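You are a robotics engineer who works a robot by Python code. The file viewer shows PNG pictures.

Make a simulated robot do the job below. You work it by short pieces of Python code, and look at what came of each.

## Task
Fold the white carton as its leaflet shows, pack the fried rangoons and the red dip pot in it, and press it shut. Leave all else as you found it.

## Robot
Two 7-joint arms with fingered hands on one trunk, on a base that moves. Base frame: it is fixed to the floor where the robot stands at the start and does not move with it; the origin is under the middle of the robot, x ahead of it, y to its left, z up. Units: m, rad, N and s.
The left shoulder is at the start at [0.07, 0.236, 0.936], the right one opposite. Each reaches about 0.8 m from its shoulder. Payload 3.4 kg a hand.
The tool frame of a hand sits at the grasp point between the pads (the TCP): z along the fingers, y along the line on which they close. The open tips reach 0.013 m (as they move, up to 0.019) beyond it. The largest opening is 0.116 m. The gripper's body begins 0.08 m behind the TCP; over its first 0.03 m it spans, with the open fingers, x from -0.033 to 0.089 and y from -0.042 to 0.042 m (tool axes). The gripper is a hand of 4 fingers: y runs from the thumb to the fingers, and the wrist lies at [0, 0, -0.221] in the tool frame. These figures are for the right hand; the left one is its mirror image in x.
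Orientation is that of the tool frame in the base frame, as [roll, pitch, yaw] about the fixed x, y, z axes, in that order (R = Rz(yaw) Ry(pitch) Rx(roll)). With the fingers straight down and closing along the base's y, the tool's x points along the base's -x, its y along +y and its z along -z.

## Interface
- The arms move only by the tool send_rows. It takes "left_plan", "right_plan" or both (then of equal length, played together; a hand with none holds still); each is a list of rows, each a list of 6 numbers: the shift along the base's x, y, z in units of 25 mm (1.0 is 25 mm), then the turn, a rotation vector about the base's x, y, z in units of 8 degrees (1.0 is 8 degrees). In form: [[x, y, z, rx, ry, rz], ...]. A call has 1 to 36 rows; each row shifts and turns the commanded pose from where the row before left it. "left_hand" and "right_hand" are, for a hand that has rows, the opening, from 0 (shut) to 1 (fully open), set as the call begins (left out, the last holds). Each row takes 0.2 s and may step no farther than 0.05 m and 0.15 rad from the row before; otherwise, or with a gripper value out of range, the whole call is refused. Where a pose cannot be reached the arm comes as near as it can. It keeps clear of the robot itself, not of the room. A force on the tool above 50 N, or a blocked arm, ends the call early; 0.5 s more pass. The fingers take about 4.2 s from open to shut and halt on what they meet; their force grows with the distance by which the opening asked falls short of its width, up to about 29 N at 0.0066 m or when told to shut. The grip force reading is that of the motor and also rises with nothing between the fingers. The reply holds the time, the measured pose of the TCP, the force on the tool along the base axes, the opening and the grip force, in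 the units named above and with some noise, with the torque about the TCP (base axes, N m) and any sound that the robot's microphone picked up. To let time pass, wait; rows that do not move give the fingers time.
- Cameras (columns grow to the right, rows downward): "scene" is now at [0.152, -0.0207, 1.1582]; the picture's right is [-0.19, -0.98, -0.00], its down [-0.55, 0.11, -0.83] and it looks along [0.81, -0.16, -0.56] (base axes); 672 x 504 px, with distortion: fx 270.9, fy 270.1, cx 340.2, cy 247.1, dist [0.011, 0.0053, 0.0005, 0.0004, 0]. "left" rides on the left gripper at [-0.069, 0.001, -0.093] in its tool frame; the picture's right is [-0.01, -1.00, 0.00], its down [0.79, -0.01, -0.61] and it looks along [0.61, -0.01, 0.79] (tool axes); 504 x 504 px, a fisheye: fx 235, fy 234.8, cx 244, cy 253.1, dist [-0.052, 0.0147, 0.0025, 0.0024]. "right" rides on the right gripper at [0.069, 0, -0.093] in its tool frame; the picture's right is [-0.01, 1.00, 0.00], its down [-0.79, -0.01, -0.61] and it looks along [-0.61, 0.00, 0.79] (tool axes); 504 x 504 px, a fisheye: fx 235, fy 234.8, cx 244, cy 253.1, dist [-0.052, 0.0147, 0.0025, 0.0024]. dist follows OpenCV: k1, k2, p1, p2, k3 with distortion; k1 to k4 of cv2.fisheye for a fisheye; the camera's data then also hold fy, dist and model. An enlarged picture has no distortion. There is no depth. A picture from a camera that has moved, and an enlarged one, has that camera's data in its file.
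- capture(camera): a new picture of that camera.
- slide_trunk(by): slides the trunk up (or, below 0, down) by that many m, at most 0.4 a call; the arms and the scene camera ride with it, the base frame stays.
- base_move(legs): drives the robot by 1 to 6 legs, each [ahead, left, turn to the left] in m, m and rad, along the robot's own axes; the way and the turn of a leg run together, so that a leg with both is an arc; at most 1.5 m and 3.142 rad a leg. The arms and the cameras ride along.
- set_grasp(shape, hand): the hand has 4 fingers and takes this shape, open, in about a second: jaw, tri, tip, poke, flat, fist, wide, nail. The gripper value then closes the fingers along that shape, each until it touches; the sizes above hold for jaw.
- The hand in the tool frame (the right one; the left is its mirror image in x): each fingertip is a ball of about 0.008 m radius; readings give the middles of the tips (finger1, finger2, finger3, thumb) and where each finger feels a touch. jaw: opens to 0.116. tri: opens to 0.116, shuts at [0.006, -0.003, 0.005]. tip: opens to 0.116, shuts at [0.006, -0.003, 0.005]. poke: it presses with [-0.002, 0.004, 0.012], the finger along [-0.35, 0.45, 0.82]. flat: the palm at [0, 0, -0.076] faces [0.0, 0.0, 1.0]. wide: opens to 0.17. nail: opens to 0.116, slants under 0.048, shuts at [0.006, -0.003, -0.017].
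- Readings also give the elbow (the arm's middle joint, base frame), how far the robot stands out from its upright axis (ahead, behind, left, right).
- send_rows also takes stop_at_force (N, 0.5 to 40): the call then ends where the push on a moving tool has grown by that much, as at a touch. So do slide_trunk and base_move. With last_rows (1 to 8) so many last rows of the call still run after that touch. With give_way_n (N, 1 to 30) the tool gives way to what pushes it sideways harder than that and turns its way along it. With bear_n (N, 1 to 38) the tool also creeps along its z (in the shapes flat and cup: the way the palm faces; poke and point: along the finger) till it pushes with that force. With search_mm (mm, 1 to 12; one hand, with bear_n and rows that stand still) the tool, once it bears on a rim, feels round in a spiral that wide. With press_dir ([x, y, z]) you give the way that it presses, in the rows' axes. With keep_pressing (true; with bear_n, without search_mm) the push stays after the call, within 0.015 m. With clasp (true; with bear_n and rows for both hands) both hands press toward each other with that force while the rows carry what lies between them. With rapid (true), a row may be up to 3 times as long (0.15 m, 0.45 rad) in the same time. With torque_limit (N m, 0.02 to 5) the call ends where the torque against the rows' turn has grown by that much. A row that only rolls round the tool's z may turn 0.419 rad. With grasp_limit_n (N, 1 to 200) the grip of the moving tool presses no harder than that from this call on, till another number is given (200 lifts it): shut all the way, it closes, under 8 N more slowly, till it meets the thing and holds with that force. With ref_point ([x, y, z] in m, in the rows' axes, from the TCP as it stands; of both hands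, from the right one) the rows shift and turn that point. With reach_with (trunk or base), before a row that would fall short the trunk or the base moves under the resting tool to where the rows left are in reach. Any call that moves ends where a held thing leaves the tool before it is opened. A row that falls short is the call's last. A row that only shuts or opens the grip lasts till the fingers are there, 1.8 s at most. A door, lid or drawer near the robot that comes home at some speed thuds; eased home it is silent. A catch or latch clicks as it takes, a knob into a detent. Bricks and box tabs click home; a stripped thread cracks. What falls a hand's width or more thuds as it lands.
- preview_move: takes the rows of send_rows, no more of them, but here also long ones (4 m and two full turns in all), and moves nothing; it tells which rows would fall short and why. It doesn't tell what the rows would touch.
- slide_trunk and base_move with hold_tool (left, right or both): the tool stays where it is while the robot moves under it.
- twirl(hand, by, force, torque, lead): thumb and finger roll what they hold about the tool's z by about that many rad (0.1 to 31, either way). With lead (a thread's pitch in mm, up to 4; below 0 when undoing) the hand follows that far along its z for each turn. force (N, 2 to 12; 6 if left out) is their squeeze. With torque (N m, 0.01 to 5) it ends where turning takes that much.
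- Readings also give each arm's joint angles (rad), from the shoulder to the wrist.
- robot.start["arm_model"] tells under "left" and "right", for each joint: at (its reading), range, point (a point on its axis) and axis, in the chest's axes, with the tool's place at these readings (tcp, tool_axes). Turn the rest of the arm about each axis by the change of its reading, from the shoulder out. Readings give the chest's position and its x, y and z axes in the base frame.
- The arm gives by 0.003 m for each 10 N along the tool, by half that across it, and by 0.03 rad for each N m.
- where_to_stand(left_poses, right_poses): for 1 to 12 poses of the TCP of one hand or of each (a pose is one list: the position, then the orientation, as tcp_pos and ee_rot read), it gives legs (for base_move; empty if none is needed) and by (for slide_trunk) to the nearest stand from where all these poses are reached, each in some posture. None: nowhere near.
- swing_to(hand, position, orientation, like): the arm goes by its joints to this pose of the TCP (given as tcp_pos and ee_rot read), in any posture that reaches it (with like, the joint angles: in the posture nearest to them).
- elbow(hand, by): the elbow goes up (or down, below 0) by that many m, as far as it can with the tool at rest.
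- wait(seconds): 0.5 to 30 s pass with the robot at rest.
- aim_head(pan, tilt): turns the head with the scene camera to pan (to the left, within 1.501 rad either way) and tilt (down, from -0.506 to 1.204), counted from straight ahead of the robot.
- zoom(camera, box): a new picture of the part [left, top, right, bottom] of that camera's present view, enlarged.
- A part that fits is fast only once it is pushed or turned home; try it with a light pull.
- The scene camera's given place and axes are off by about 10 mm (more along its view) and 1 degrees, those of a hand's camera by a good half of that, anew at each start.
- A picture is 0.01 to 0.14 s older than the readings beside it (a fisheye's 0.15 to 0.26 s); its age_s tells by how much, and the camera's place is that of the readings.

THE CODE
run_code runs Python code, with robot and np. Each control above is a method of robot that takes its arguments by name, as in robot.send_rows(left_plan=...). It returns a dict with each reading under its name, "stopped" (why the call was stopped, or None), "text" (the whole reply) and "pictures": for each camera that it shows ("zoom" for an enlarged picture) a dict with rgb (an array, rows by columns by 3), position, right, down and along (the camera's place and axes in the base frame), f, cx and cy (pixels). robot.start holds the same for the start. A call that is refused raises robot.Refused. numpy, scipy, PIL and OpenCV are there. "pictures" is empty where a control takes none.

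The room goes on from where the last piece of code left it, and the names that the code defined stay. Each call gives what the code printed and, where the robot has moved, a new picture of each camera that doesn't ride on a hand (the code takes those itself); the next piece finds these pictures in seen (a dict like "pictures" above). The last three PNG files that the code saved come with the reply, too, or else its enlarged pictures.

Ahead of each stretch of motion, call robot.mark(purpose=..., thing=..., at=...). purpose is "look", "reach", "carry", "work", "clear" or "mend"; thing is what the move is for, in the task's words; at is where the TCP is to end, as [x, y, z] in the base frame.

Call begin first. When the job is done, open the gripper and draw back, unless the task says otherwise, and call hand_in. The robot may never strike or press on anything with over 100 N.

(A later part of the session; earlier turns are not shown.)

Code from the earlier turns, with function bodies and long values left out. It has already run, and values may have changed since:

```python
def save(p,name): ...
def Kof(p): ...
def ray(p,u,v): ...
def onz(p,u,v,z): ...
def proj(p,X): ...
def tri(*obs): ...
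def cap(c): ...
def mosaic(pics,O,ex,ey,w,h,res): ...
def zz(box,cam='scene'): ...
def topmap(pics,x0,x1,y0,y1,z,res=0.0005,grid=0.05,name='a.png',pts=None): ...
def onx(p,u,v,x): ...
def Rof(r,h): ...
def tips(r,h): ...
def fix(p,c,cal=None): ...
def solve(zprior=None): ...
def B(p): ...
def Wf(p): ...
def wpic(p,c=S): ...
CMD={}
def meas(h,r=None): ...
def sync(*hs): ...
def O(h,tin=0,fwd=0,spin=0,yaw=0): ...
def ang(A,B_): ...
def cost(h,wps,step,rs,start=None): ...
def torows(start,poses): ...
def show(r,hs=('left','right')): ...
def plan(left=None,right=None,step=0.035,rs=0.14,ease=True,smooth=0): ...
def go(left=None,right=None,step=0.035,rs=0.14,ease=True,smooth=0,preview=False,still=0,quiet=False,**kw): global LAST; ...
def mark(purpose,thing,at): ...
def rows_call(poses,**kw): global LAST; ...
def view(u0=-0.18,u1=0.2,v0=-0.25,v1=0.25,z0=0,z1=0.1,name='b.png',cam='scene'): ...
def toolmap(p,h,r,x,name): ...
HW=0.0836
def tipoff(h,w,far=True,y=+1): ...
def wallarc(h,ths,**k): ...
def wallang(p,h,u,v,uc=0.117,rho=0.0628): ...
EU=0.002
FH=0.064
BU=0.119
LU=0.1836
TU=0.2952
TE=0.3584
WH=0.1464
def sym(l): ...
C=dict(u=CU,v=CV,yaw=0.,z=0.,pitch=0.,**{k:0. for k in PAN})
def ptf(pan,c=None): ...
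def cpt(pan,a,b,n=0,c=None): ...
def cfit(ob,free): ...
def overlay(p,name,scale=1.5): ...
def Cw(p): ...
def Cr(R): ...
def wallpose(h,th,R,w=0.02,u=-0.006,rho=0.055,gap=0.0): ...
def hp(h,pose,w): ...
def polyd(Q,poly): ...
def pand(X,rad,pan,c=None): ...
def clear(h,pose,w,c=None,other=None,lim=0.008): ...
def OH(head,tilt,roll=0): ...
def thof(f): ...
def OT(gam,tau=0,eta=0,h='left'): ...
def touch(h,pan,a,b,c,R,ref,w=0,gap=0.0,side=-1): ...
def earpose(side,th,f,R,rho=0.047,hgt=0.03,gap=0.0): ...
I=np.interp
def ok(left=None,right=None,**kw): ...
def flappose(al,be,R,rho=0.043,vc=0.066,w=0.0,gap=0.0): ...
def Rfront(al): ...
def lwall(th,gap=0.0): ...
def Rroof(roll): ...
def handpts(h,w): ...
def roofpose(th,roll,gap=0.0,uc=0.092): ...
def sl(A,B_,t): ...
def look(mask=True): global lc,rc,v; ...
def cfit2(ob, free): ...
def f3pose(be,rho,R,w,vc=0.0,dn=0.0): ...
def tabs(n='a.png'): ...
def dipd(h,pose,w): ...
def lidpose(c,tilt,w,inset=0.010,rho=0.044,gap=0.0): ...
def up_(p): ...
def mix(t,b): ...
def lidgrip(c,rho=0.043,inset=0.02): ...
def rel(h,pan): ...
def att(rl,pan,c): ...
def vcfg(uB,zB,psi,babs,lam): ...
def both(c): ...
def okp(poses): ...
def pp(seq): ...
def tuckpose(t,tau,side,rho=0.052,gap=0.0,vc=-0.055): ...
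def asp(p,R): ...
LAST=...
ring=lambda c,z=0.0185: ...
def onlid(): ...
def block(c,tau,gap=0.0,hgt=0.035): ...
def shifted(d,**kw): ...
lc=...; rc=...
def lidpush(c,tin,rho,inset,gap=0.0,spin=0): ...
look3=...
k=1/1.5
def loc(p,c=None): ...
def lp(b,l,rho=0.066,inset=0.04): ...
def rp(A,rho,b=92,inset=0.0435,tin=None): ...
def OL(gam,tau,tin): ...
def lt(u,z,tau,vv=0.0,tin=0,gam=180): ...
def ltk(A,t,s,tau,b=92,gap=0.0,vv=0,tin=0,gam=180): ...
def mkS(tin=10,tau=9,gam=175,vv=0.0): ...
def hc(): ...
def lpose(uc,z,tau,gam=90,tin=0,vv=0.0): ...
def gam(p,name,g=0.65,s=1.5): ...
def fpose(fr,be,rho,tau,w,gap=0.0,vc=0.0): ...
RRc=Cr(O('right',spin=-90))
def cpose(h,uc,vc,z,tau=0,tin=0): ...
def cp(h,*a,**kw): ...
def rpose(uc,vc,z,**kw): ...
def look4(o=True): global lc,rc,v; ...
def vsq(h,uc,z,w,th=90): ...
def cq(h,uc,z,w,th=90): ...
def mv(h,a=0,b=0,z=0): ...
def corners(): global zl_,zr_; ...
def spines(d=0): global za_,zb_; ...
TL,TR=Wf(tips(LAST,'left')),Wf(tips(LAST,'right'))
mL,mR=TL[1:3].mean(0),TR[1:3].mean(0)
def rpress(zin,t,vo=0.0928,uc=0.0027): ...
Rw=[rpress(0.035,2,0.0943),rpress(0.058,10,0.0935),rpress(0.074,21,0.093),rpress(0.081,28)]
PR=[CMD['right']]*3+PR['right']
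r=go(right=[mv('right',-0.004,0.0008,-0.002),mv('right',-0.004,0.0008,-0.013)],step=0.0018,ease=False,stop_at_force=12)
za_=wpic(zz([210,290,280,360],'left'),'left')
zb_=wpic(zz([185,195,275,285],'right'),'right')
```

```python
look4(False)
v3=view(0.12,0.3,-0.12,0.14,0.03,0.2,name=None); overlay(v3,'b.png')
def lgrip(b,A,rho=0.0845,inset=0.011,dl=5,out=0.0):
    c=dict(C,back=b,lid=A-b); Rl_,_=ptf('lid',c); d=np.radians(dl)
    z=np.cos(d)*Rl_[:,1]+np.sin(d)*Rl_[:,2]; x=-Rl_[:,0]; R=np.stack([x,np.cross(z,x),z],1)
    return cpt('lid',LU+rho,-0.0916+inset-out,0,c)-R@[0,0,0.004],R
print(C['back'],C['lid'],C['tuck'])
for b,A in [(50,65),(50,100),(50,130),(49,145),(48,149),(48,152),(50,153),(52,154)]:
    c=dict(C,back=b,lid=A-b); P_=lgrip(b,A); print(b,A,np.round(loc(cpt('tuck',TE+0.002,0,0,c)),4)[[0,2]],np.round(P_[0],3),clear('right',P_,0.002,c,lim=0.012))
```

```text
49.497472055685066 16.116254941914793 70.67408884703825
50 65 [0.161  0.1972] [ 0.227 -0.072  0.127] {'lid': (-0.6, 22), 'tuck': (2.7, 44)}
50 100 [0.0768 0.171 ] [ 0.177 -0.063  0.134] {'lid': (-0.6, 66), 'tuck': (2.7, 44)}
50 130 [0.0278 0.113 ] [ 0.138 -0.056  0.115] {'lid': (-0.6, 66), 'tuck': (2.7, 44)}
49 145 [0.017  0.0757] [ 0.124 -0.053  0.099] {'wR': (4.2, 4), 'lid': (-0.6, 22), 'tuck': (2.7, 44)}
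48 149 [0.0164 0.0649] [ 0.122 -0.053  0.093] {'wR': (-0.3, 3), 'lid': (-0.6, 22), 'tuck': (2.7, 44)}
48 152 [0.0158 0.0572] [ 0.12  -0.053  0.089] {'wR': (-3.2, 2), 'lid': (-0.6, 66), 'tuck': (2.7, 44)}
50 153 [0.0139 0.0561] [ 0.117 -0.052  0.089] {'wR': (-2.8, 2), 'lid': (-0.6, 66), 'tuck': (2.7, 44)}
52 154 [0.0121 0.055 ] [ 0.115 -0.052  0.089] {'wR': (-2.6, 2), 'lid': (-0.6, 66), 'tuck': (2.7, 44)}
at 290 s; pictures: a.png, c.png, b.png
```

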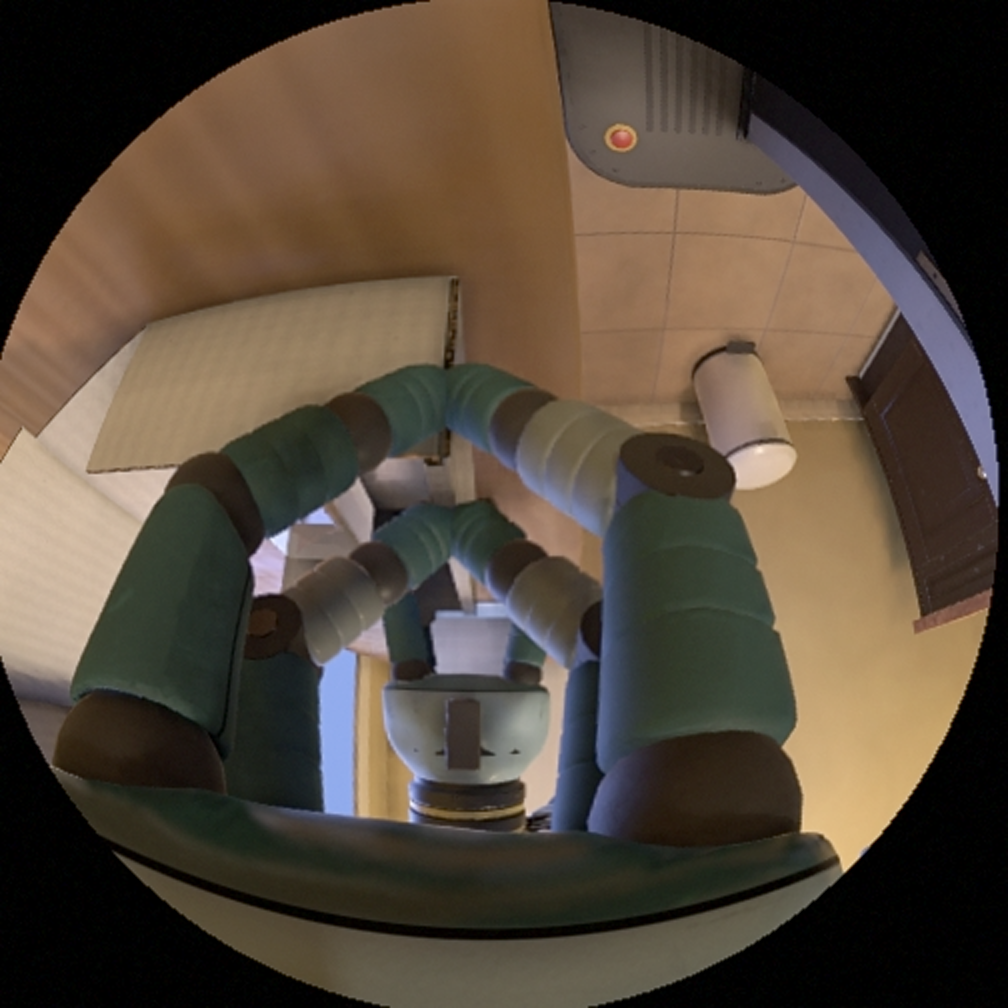

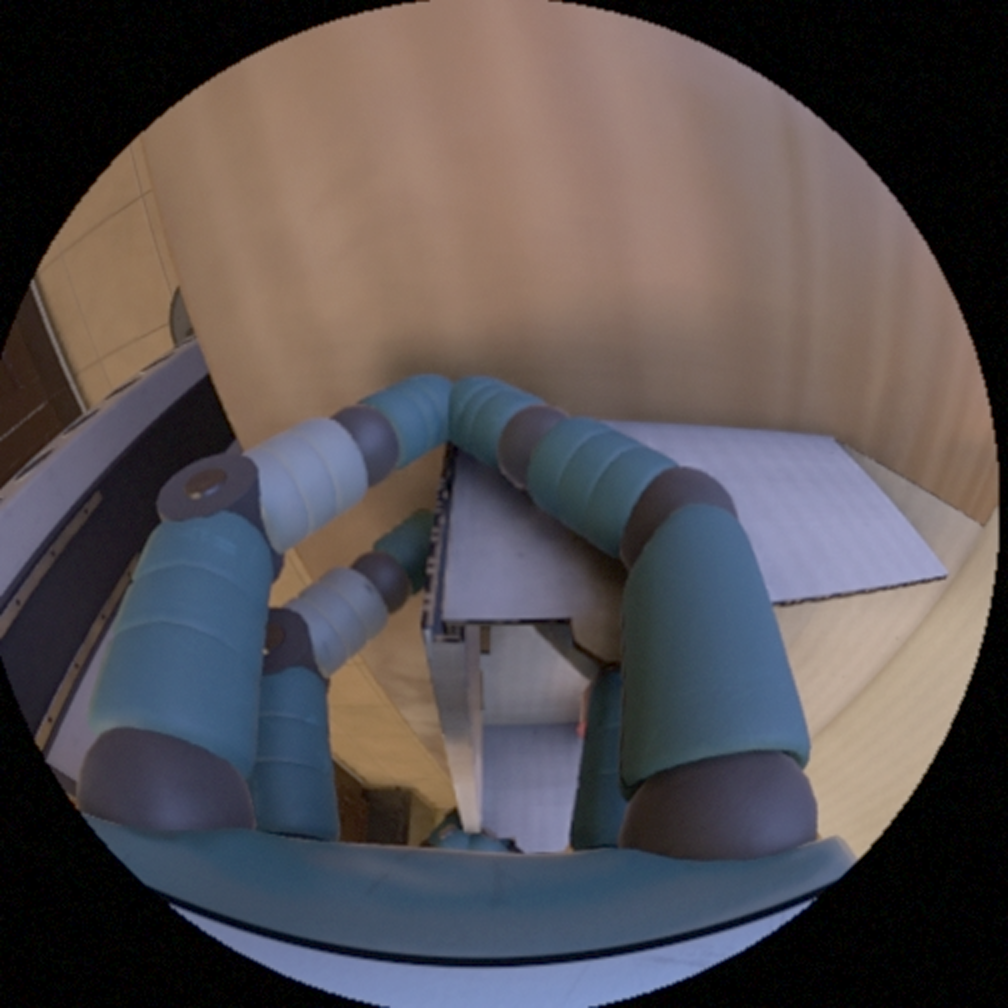

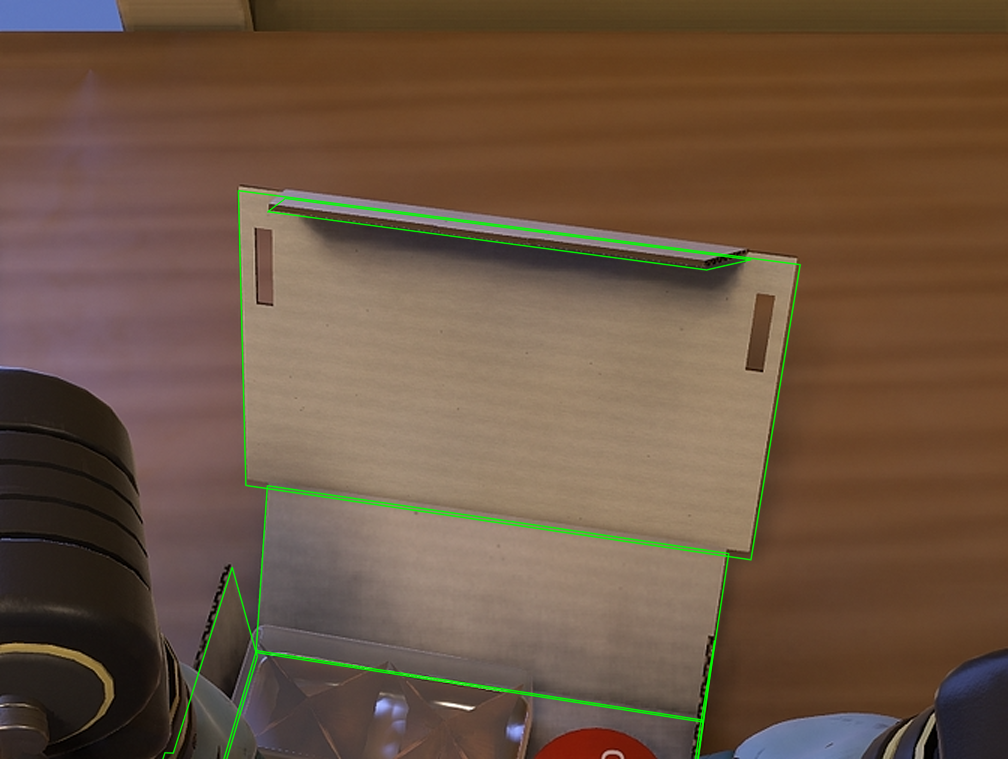

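```python
cfit2([(v3,'lid',TU,-.0916,798*k,259*k),(v3,'lid',TU,.0916,239*k,187*k),(v3,'lid',LU-.001,-.0916,749*k,558*k),(v3,'lid',LU-.001,.0916,246*k,484*k),(v3,'tuck',TE,-.064,706*k,265*k),(v3,'tuck',TE,.064,269*k,207*k),(v3,'wL',0.117,WH,229*k,566*k),(v3,'wR',0.117,-WH,711*k,637*k),
(rc,'wR',EU,-HW,449/2,276/2),(rc,'wR',0.117,-WH,88/2,471/2),(rc,'wR',0.117,-HW,147/2,324/2),(rc,'lid',LU-.001,-.0916,20/2,427/2),(lc,'wL',0.117,WH,946/2,576/2),(lc,'wL',EU,WH,443/2,621/2)],['u','v','yaw','back','lid','tuck'])
sync('right'); b0,A0=C['back'],C['back']+C['lid']
Rw=[mv('right',0,-0.004,0.012),rpose(0.03,-0.115,0.1,tin=38,spin=-92),rpose(0.13,-0.135,0.12,tin=66,spin=-106),lgrip(b0,A0,out=0.042),lgrip(b0,A0,out=0.022)]
PR,n=plan(None,Rw,0.024,0.13,True,1); PR=PR['right']
print([clear('right',a,0.026,lim=0.01) for a in PR])
if ok(None,Rw+[lgrip(b0,A) for A in (A0,85,105,125,150)],step=0.02):
    mark('reach','carton lid',lgrip(b0,A0)[0])
    r=rows_call({'right':PR},right_hand=0.026/0.116)
    look3()
```

```text
{'u': 0.0473, 'v': 0.0455, 'yaw': -9.5874, 'back': 47.3164, 'lid': 16.8929, 'tuck': 72.5769} res [-1.  -0.5  0.   0.6 -0.4 -1.6 -0.7  0.3 -0.9 -1.  -0.   0.8 -1.2  2.   2.9  2.   1.5  1.6  2.  -1.3  5.1  0.4  5.3 -0.1  0.1  0.7  5.   5.2]
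[{'wR': (4.3, 22)}, {}, {}, {}, {}, {}, {}, {}, {}, {}, {}, {}, {}]
26 every row is in reach
t 293.6 stop: None
  left p [0.0637 0.1205 0.0206] err [-0.     -0.0004  0.    ] 0.006 F [0.  0.2 1.6] w 0.0005 g 6.7 q [ 0.9   0.74 -1.41  2.12 -2.14  1.56  1.16]
  right p [ 0.2271 -0.0946  0.1253] err [ 0.0005 -0.0017  0.0009] 0.008 F [0.  0.2 0.5] w 0.0258 g 0.1 q [ 0.94  0.83 -1.51  1.24  0.04  1.11 -0.15]
    left_touch [None, [0.0181, 0.0025, 0.0048], [0.0193, -0.0034, 0.0046], None]
    right joints allow a turn about the tool's z of [3.491, -3.142]
at 294 s; pictures: scene, b.png, a.png, c.png
```

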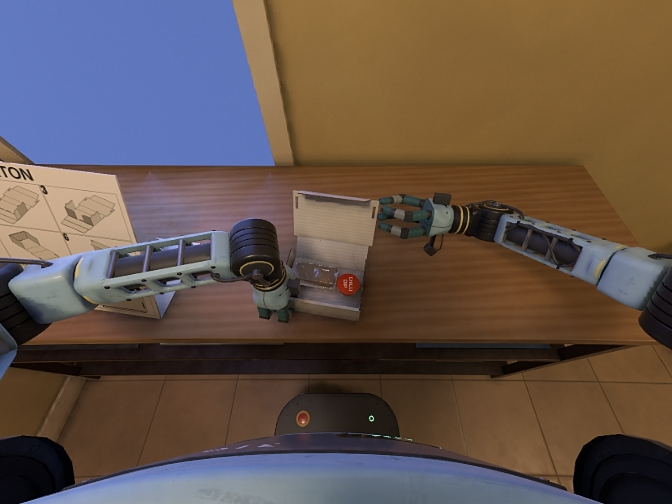

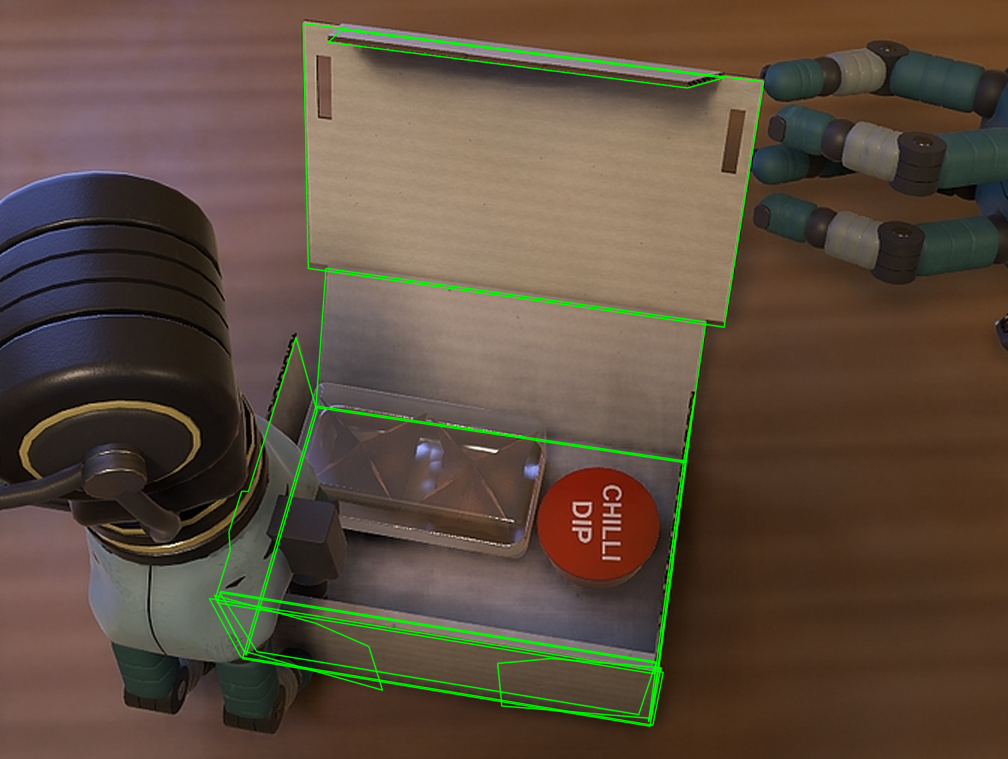

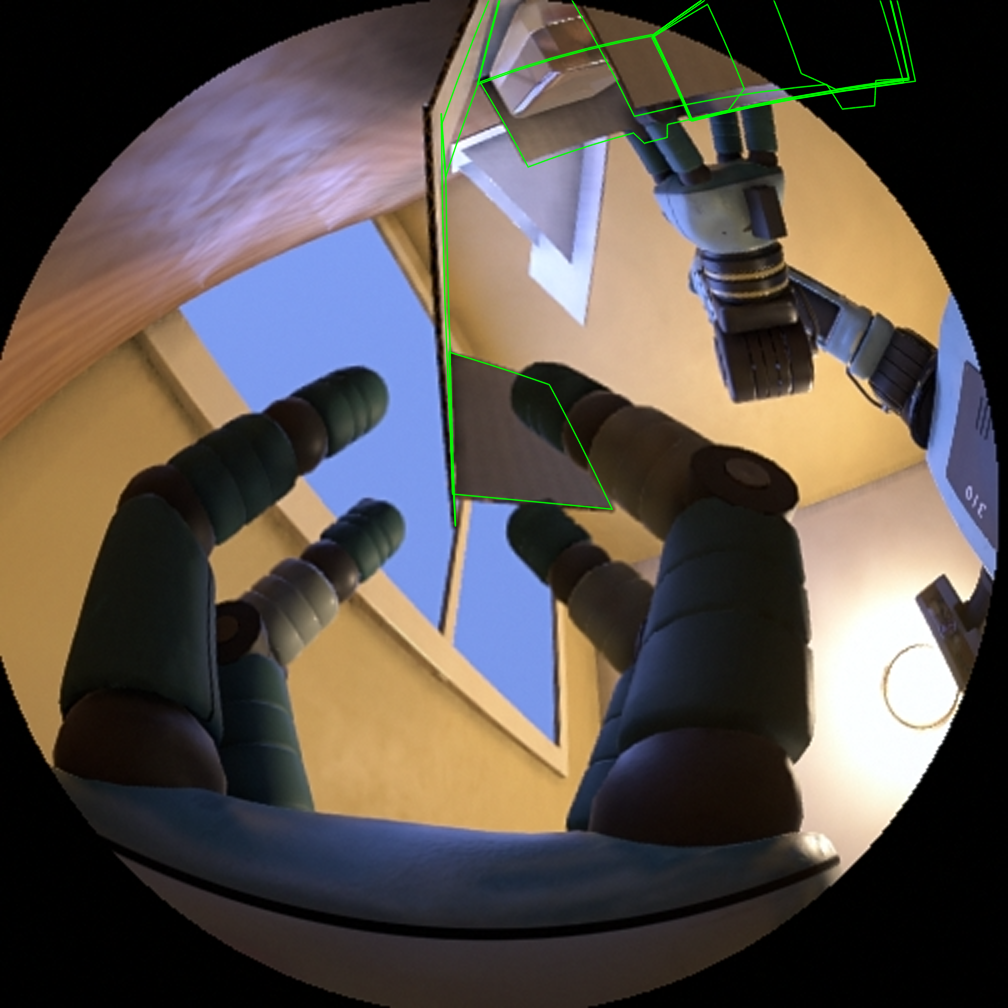

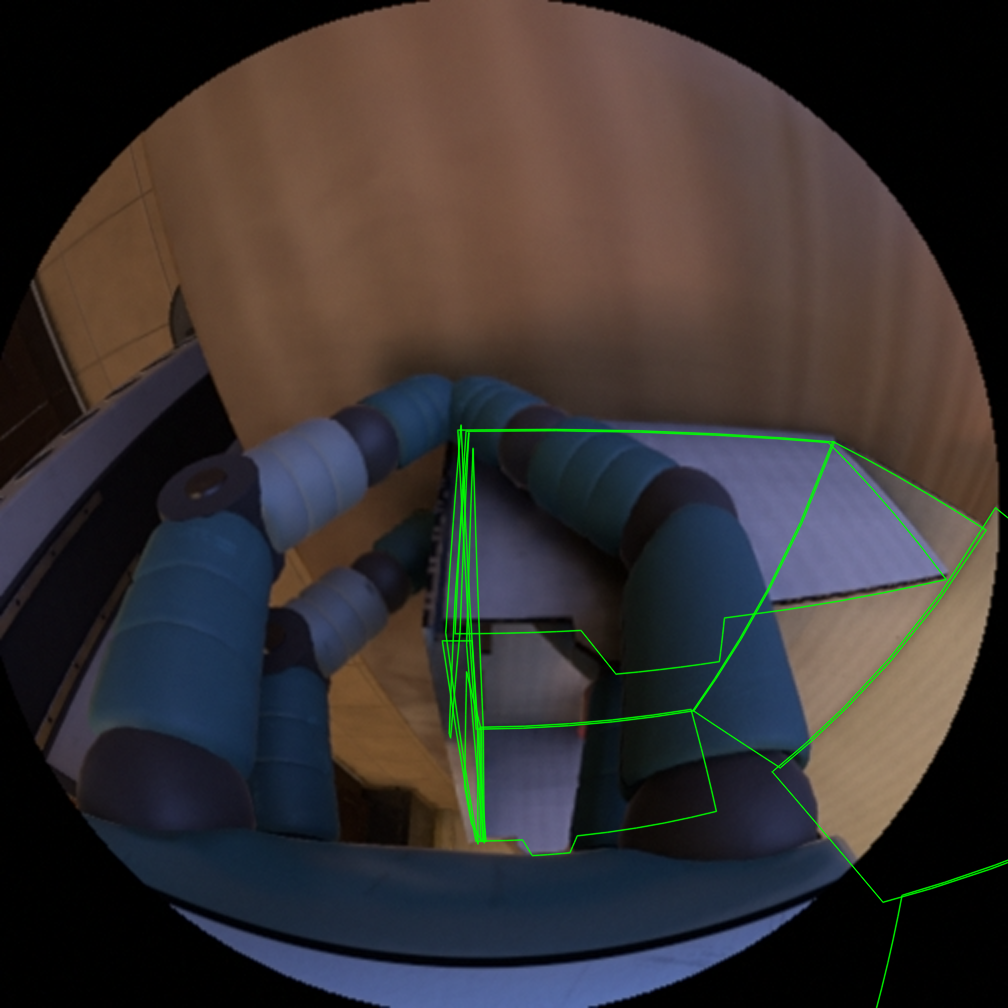

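```python
ROFF=np.array([0.0,0.0015,-0.0009])
def lg(*a,**kw):
    p,R=lgrip(*a,**kw); return p+ROFF,R
r=go(right=[lg(b0,A0)],step=0.008,quiet=True)
r=rows_call({'right':[CMD['right']]*5},right_hand=0,grasp_limit_n=16)
onlid(); print(r['right_fingertips'])
if r.get('right_touch') and sum(x is not None for x in r['right_touch'])>=3:
    sync('left')
    Lw=[mv('left',0,0.002,0.02),lpose(0.003,0.085,0,vv=0.082),lpose(0.035,0.115,0,vv=0.128)]
    PL,n=plan(Lw,None,0.022,0.1,True,1); PL=[CMD['left']]*3+PL['left']
    mark('clear','front wall of the carton',PL[-1][0])
    r=rows_call({'left':PL},left_hand=0.02/0.116)
look3()
```

```text
t 298.5 stop: None
  left p [0.0638 0.1205 0.0204] err [ 0.0001 -0.0004 -0.0002] 0.006 F [-0.4 -0.4  1.4] w 0.0003 g 2.8 q [ 0.9   0.74 -1.41  2.12 -2.14  1.56  1.16]
  right p [ 0.2292 -0.0695  0.1248] err [-0.0011  0.0001  0.0013] 0.009 F [-0.7 -0.3  0.2] w 0.0 g 15.7 q [ 0.97  0.79 -1.55  1.24  0.06  1.06 -0.17]
    left_mean force [0.05, -0.01, 1.62]
    left_touch [None, [0.0193, 0.0029, 0.0041], [0.0199, -0.0031, 0.0053], None]
    right_mean force [-0.03, -0.04, -0.09]
    right_touch [[0.0182, 0.0011, 0.0045], [-0.0184, 0.0019, 0.0044], [-0.0177, -0.0002, 0.0051], [0.0188, -0.0006, 0.005]]
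    right joints allow a turn about the tool's z of [3.491, -3.142]
tips on lid [[ 0.0651  0.0134  0.0068]
 [ 0.1034  0.0121  0.0082]
 [ 0.1031  0.0118 -0.0036]
 [ 0.0658  0.013  -0.0041]]
[[0.0191, 0.0053, 0.0056], [-0.0192, 0.0068, 0.0041], [-0.0189, -0.0049, 0.0028], [0.0184, -0.0055, 0.0043]]
t 301.6 stop: None
  left p [0.104  0.1646 0.115 ] err [ 0.0009 -0.0013  0.    ] 0.005 F [ 0.5  0.8 -0.6] w 0.0198 g 0.1 q [ 1.05  0.87 -1.22  2.16 -1.87  1.7   1.04]
  right p [ 0.2293 -0.0695  0.1248] err [-0.001   0.0002  0.0013] 0.009 F [-0.2 -0.1  0. ] w 0.0 g 16.0 q [ 0.97  0.79 -1.55  1.24  0.06  1.06 -0.17]
    right_touch [[0.0176, 0.0014, 0.0039], [-0.0191, 0.0024, 0.0039], [-0.0184, 0.0005, 0.0051], [0.0194, -0.0013, 0.0049]]
    left joints allow a turn about the tool's z of [4.014, -2.094]
at 302 s; pictures: scene, b.png, a.png, c.png
```

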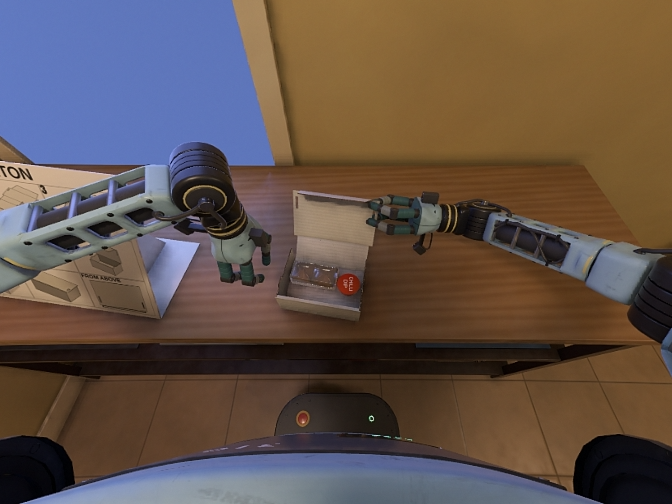

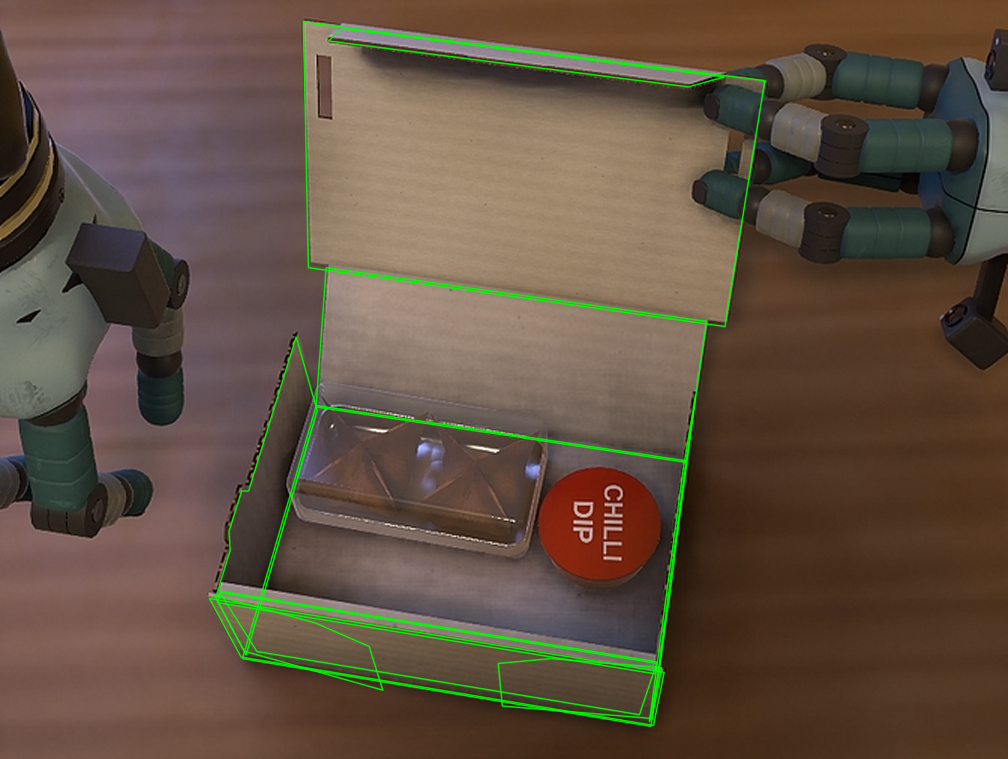

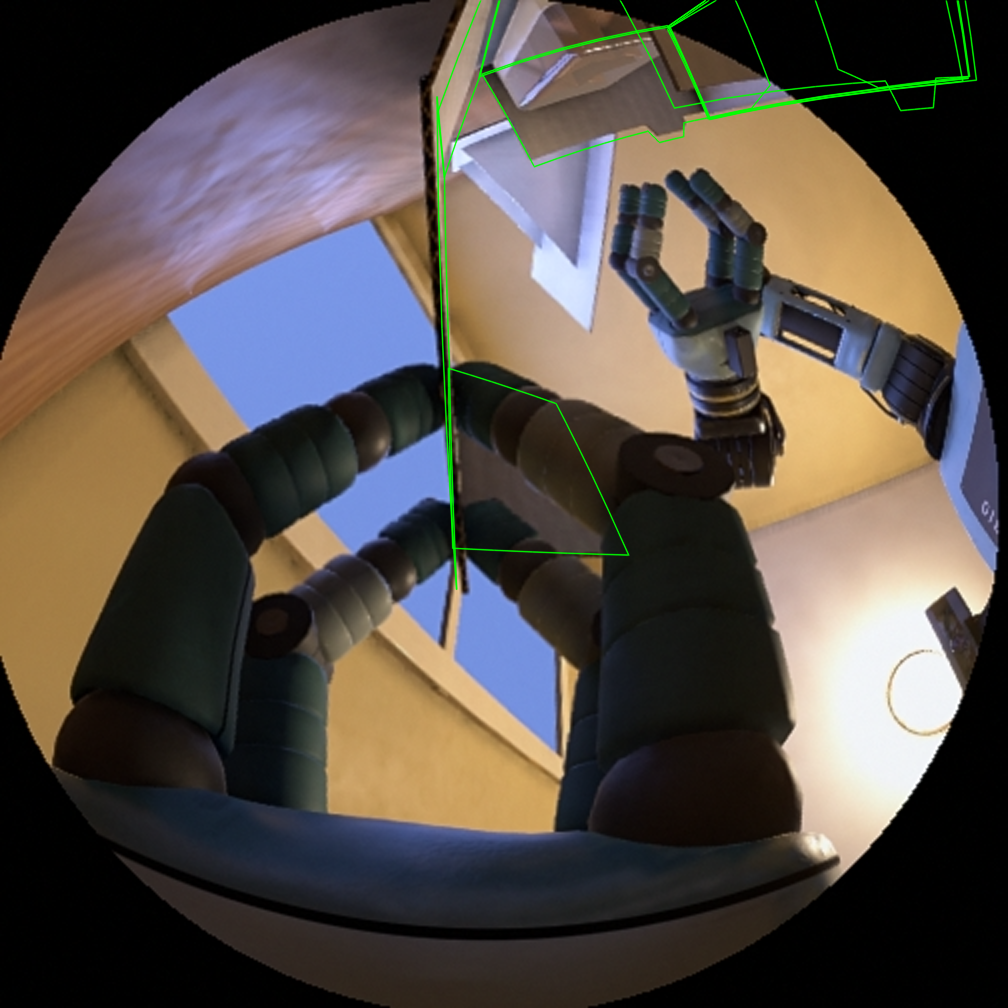

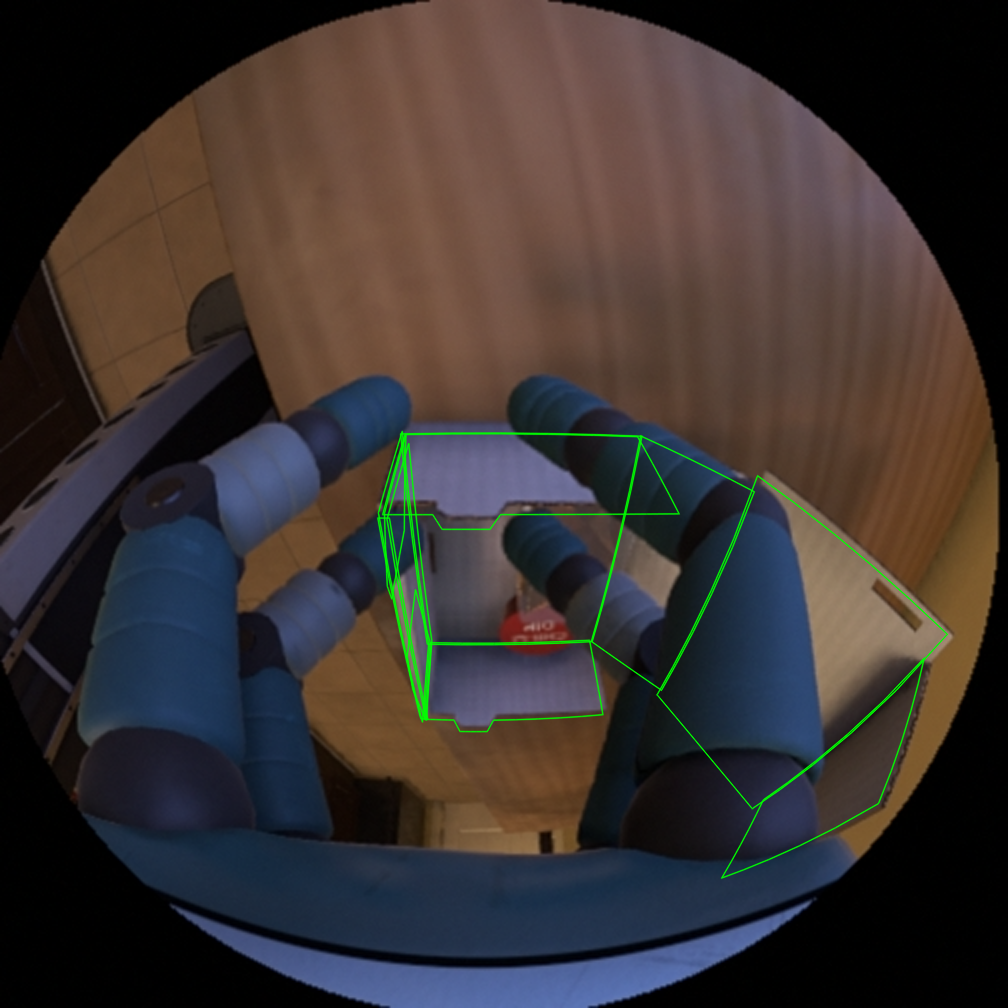

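```python
As=np.concatenate([[A0+2.5],np.linspace(A0+7.5,139,14),[142]])
PR=[lg(I(A,[A0,100],[b0,50]),A) for A in As]
if okp({'right':PR}):
    mark('work','carton lid',PR[-1][0])
    r=rows_call({'right':PR,'left':[CMD['left']]*len(PR)},left_hand=0)
    C.update(back=50,lid=92); print(r['right_fingertips'])
look3()
```

```text
every row is in reach
t 306.3 stop: None
  left p [0.1041 0.1651 0.1151] err [ 0.001  -0.0008  0.0001] 0.004 F [-0.5 -0.9 -0.4] w 0.0003 g 2.8 q [ 1.05  0.87 -1.22  2.16 -1.87  1.7   1.04]
  right p [ 0.1251 -0.0534  0.1025] err [-0.0009 -0.0013  0.0006] 0.009 F [-0.8 -0.3  0.8] w 0.0 g 16.2 q [ 0.6   1.03 -1.28  1.76 -0.18  0.74 -1.51]
    right_touch [[0.0184, 0.0019, 0.0043], [-0.0185, 0.0021, 0.0034], [-0.0185, -0.0001, 0.0052], [0.0188, -0.001, 0.0043]]
    left joints allow a turn about the tool's z of [4.014, -2.094]
    right joints allow a turn about the tool's z of [5.236, -2.094]
[[0.0191, 0.0053, 0.0056], [-0.0192, 0.0068, 0.0041], [-0.0189, -0.0049, 0.0028], [0.018, -0.006, 0.0051]]
at 306 s; pictures: scene, b.png, a.png, c.png
```

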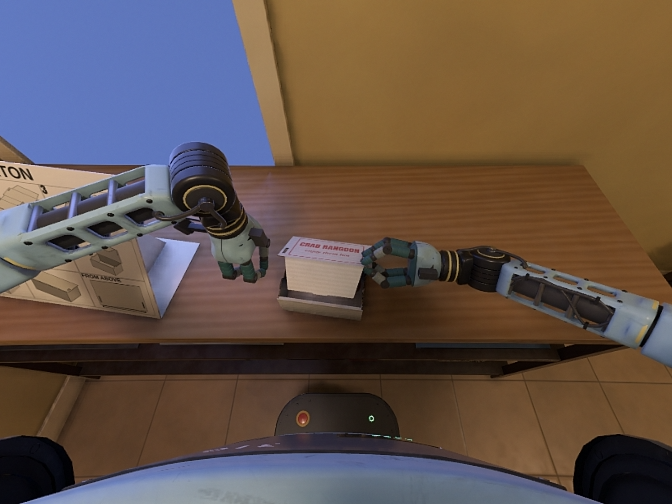

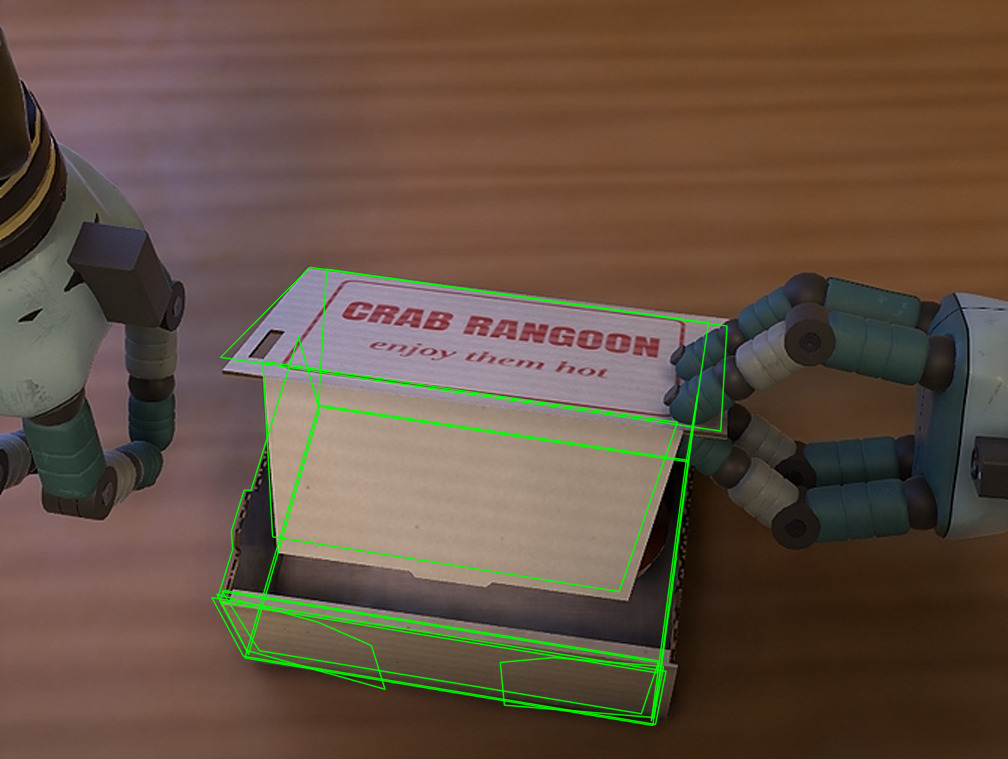

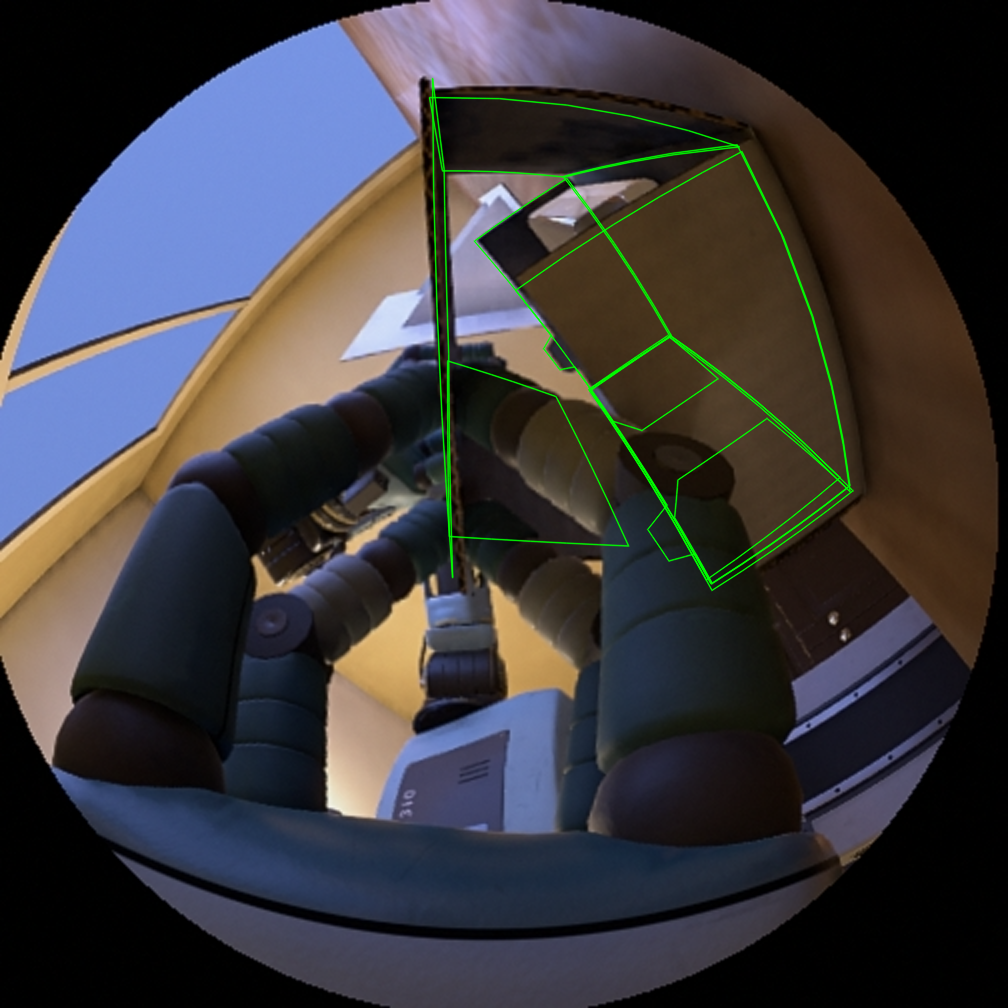

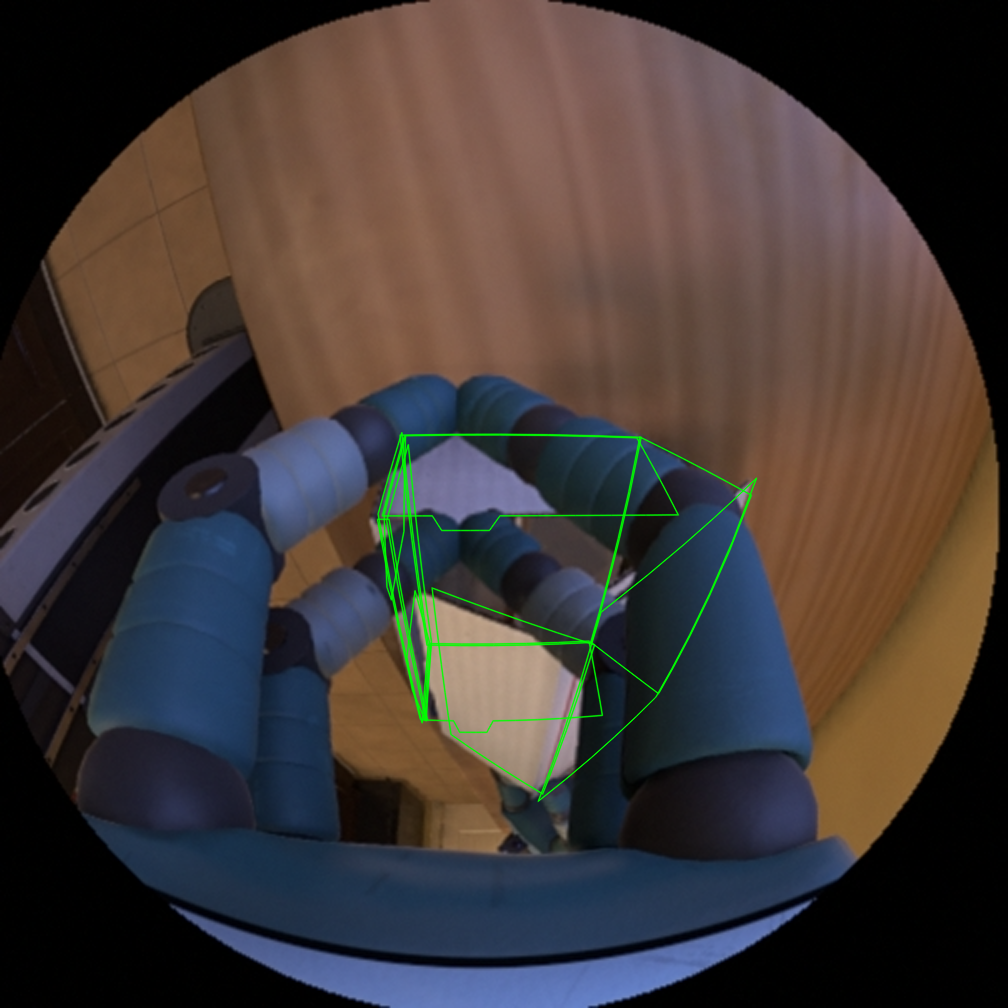

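```python
v3=view(0.03,0.22,-0.08,0.15,0.0,0.12,name=None); gam(v3,'b.png',0.8); gam(rc,'a.png',0.6,2)
zl_=wpic(zz([170,240,310,400],'left'),'left'); gam(zl_,'c.png',0.65,2)
```

```text
at 306 s; pictures: b.png, a.png, c.png
```

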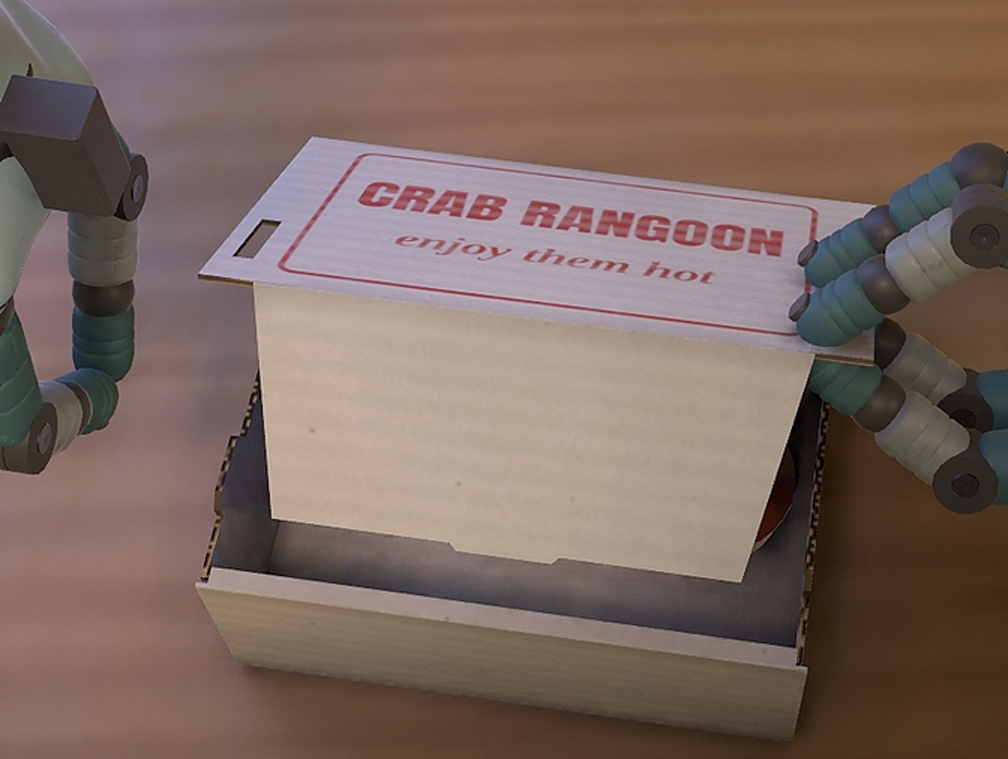

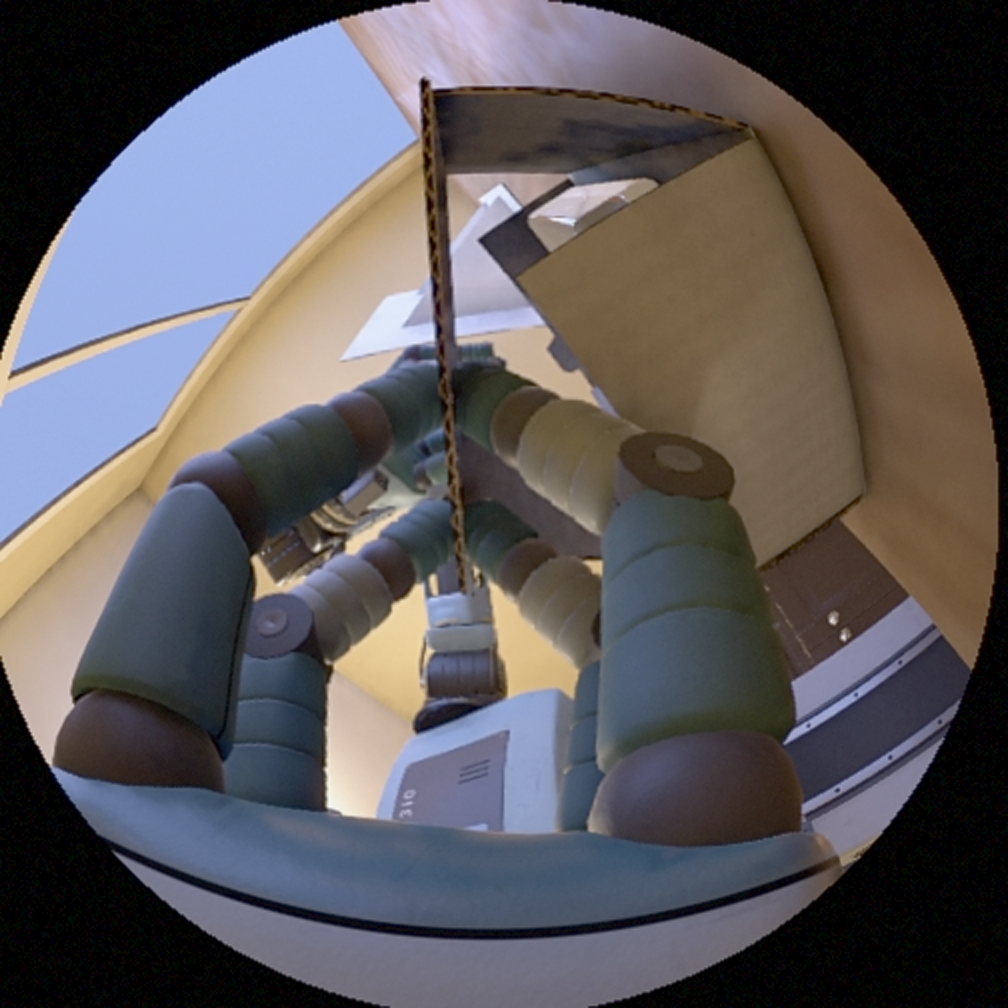

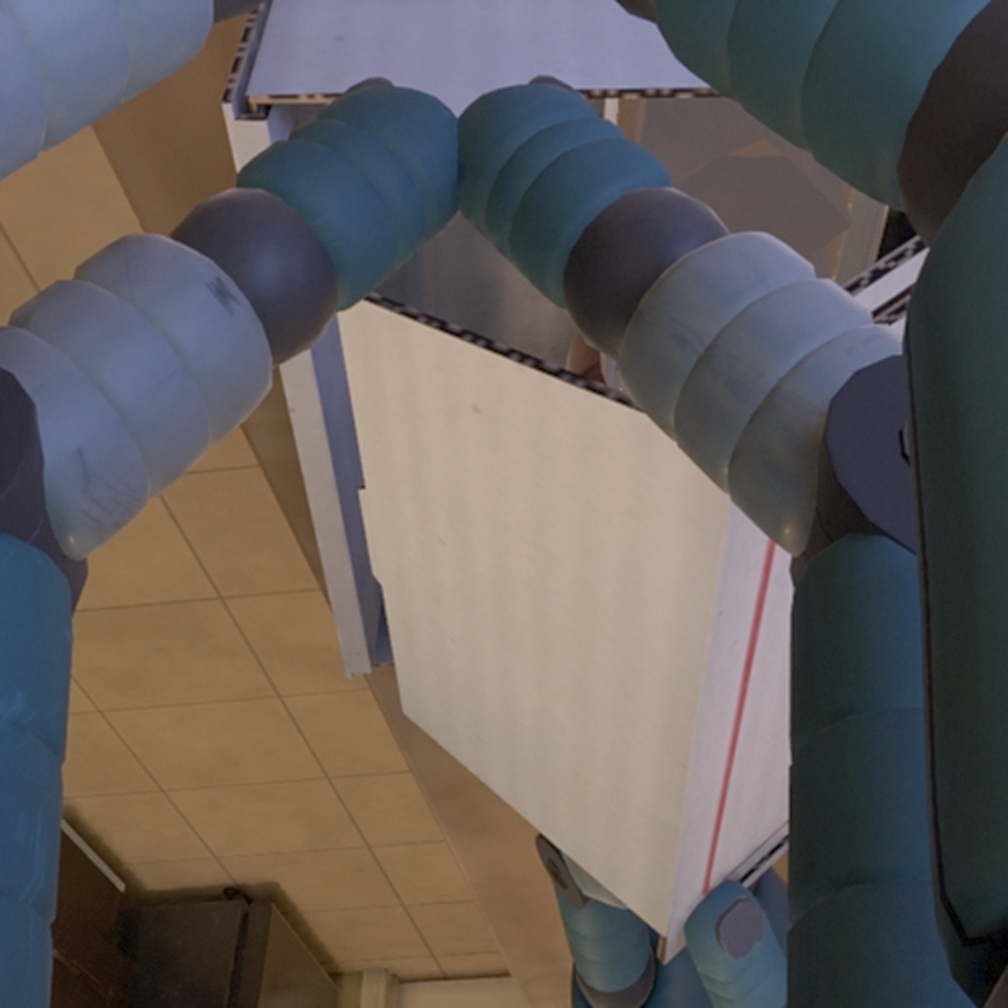

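```python
ob=[(v3,'lid',TU,.0916,198*k,276*k),(v3,'lid',TU,-.0916,873*k,362*k),(v3,'lid',LU-.001,.0916,313*k,138*k),(v3,'tuck',TE,.064,273*k,518*k),(v3,'tuck',TE,-.064,741*k,582*k),(v3,'front',-FH,.0846,196*k,583*k),(v3,'front',-FH,-.0846,806*k,667*k),(v3,'front',0,.0846,240*k,661*k),(v3,'front',0,-.0846,793*k,738*k),
(zl_,'front',-FH,.0846,228/2,101/2),(zl_,'front',-FH,-.0846,349/2,676/2),(zl_,'tuck',TE,-.064,403/2,710/2),(zl_,'lid',TU,-.0916,663/2,961/2),
(rc,'lid',LU-.001,-.0916,424/2,80/2),(rc,'floor',BU,-HW,750/2,129/2),(rc,'wR',0.117,-WH,516/2,278/2),(rc,'front',0,-.0846,862/2,497/2),(rc,'lid',TU,-.0916,465/2,591/2),(rc,'wL',0.117,WH,478/2,240/2)]
cfit2(ob,['u','v','yaw','back','lid','tuck'])
print('tip',loc(cpt('tuck',TE,0)),loc(cpt('tuck',TE+0.002,0))); onlid(); print(clear('right',meas('right'),0,lim=0.02))
relM=(lambda R,t:(R.T@(meas('right')[0]-t),R.T@meas('right')[1]))(*ptf('lid')); relC=rel('right','lid')
for b,A in [(48,148),(48,150),(50,150),(50,152),(53,152),(55,153),(56,154),(60,155)]:
    c=dict(C,back=b,lid=A-b); print(b,A,np.round(loc(cpt('tuck',TE,0,0,c)),4)[[0,2]],clear('right',att(relM,'lid',c),0,c,lim=0.012).get('wR'))
```

```text
{'u': 0.0475, 'v': 0.0417, 'yaw': -8.6145, 'back': 52.623, 'lid': 91.9336, 'tuck': 70.808} res [ 0.9  0.7 -0.2  3.   1.  -0.4 -0.2  1.  -1.2  2.6 -0.8  0.8 -0.3  3.9 -2.6  0.8 -1.9  4.2  3.1  3.9  0.8  5.4  3.   1.1  2.4  1.7 -3.3  0.9 -6.
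  2.2 -3.3  2.5 -2.1 -1.9 -1.2 -2.5 -1.9  0.5]
tip [ 0.0158 -0.      0.0805] [ 0.0141 -0.      0.0793]
tips on lid [[ 0.0649  0.0141  0.0046]
 [ 0.1033  0.0132  0.0045]
 [ 0.1025  0.0128 -0.0073]
 [ 0.0656  0.0144 -0.0068]]
{'wR': (7.0, 5), 'lid': (-3.8, 44), 'tuck': (0.9, 44)}
48 148 [0.0183 0.0685] (0.8, 4)
48 150 [0.0177 0.0635] (-1.0, 3)
50 150 [0.016 0.065] (0.2, 4)
50 152 [0.0156 0.0599] (-1.7, 3)
53 152 [0.013 0.062] (0.1, 4)
55 153 [0.011  0.0608] (0.3, 4)
56 154 [0.01   0.0589] (-0.1, 4)
60 155 [0.0061 0.0588] (0.9, 4)
at 306 s; pictures: none, as the robot has not moved
```

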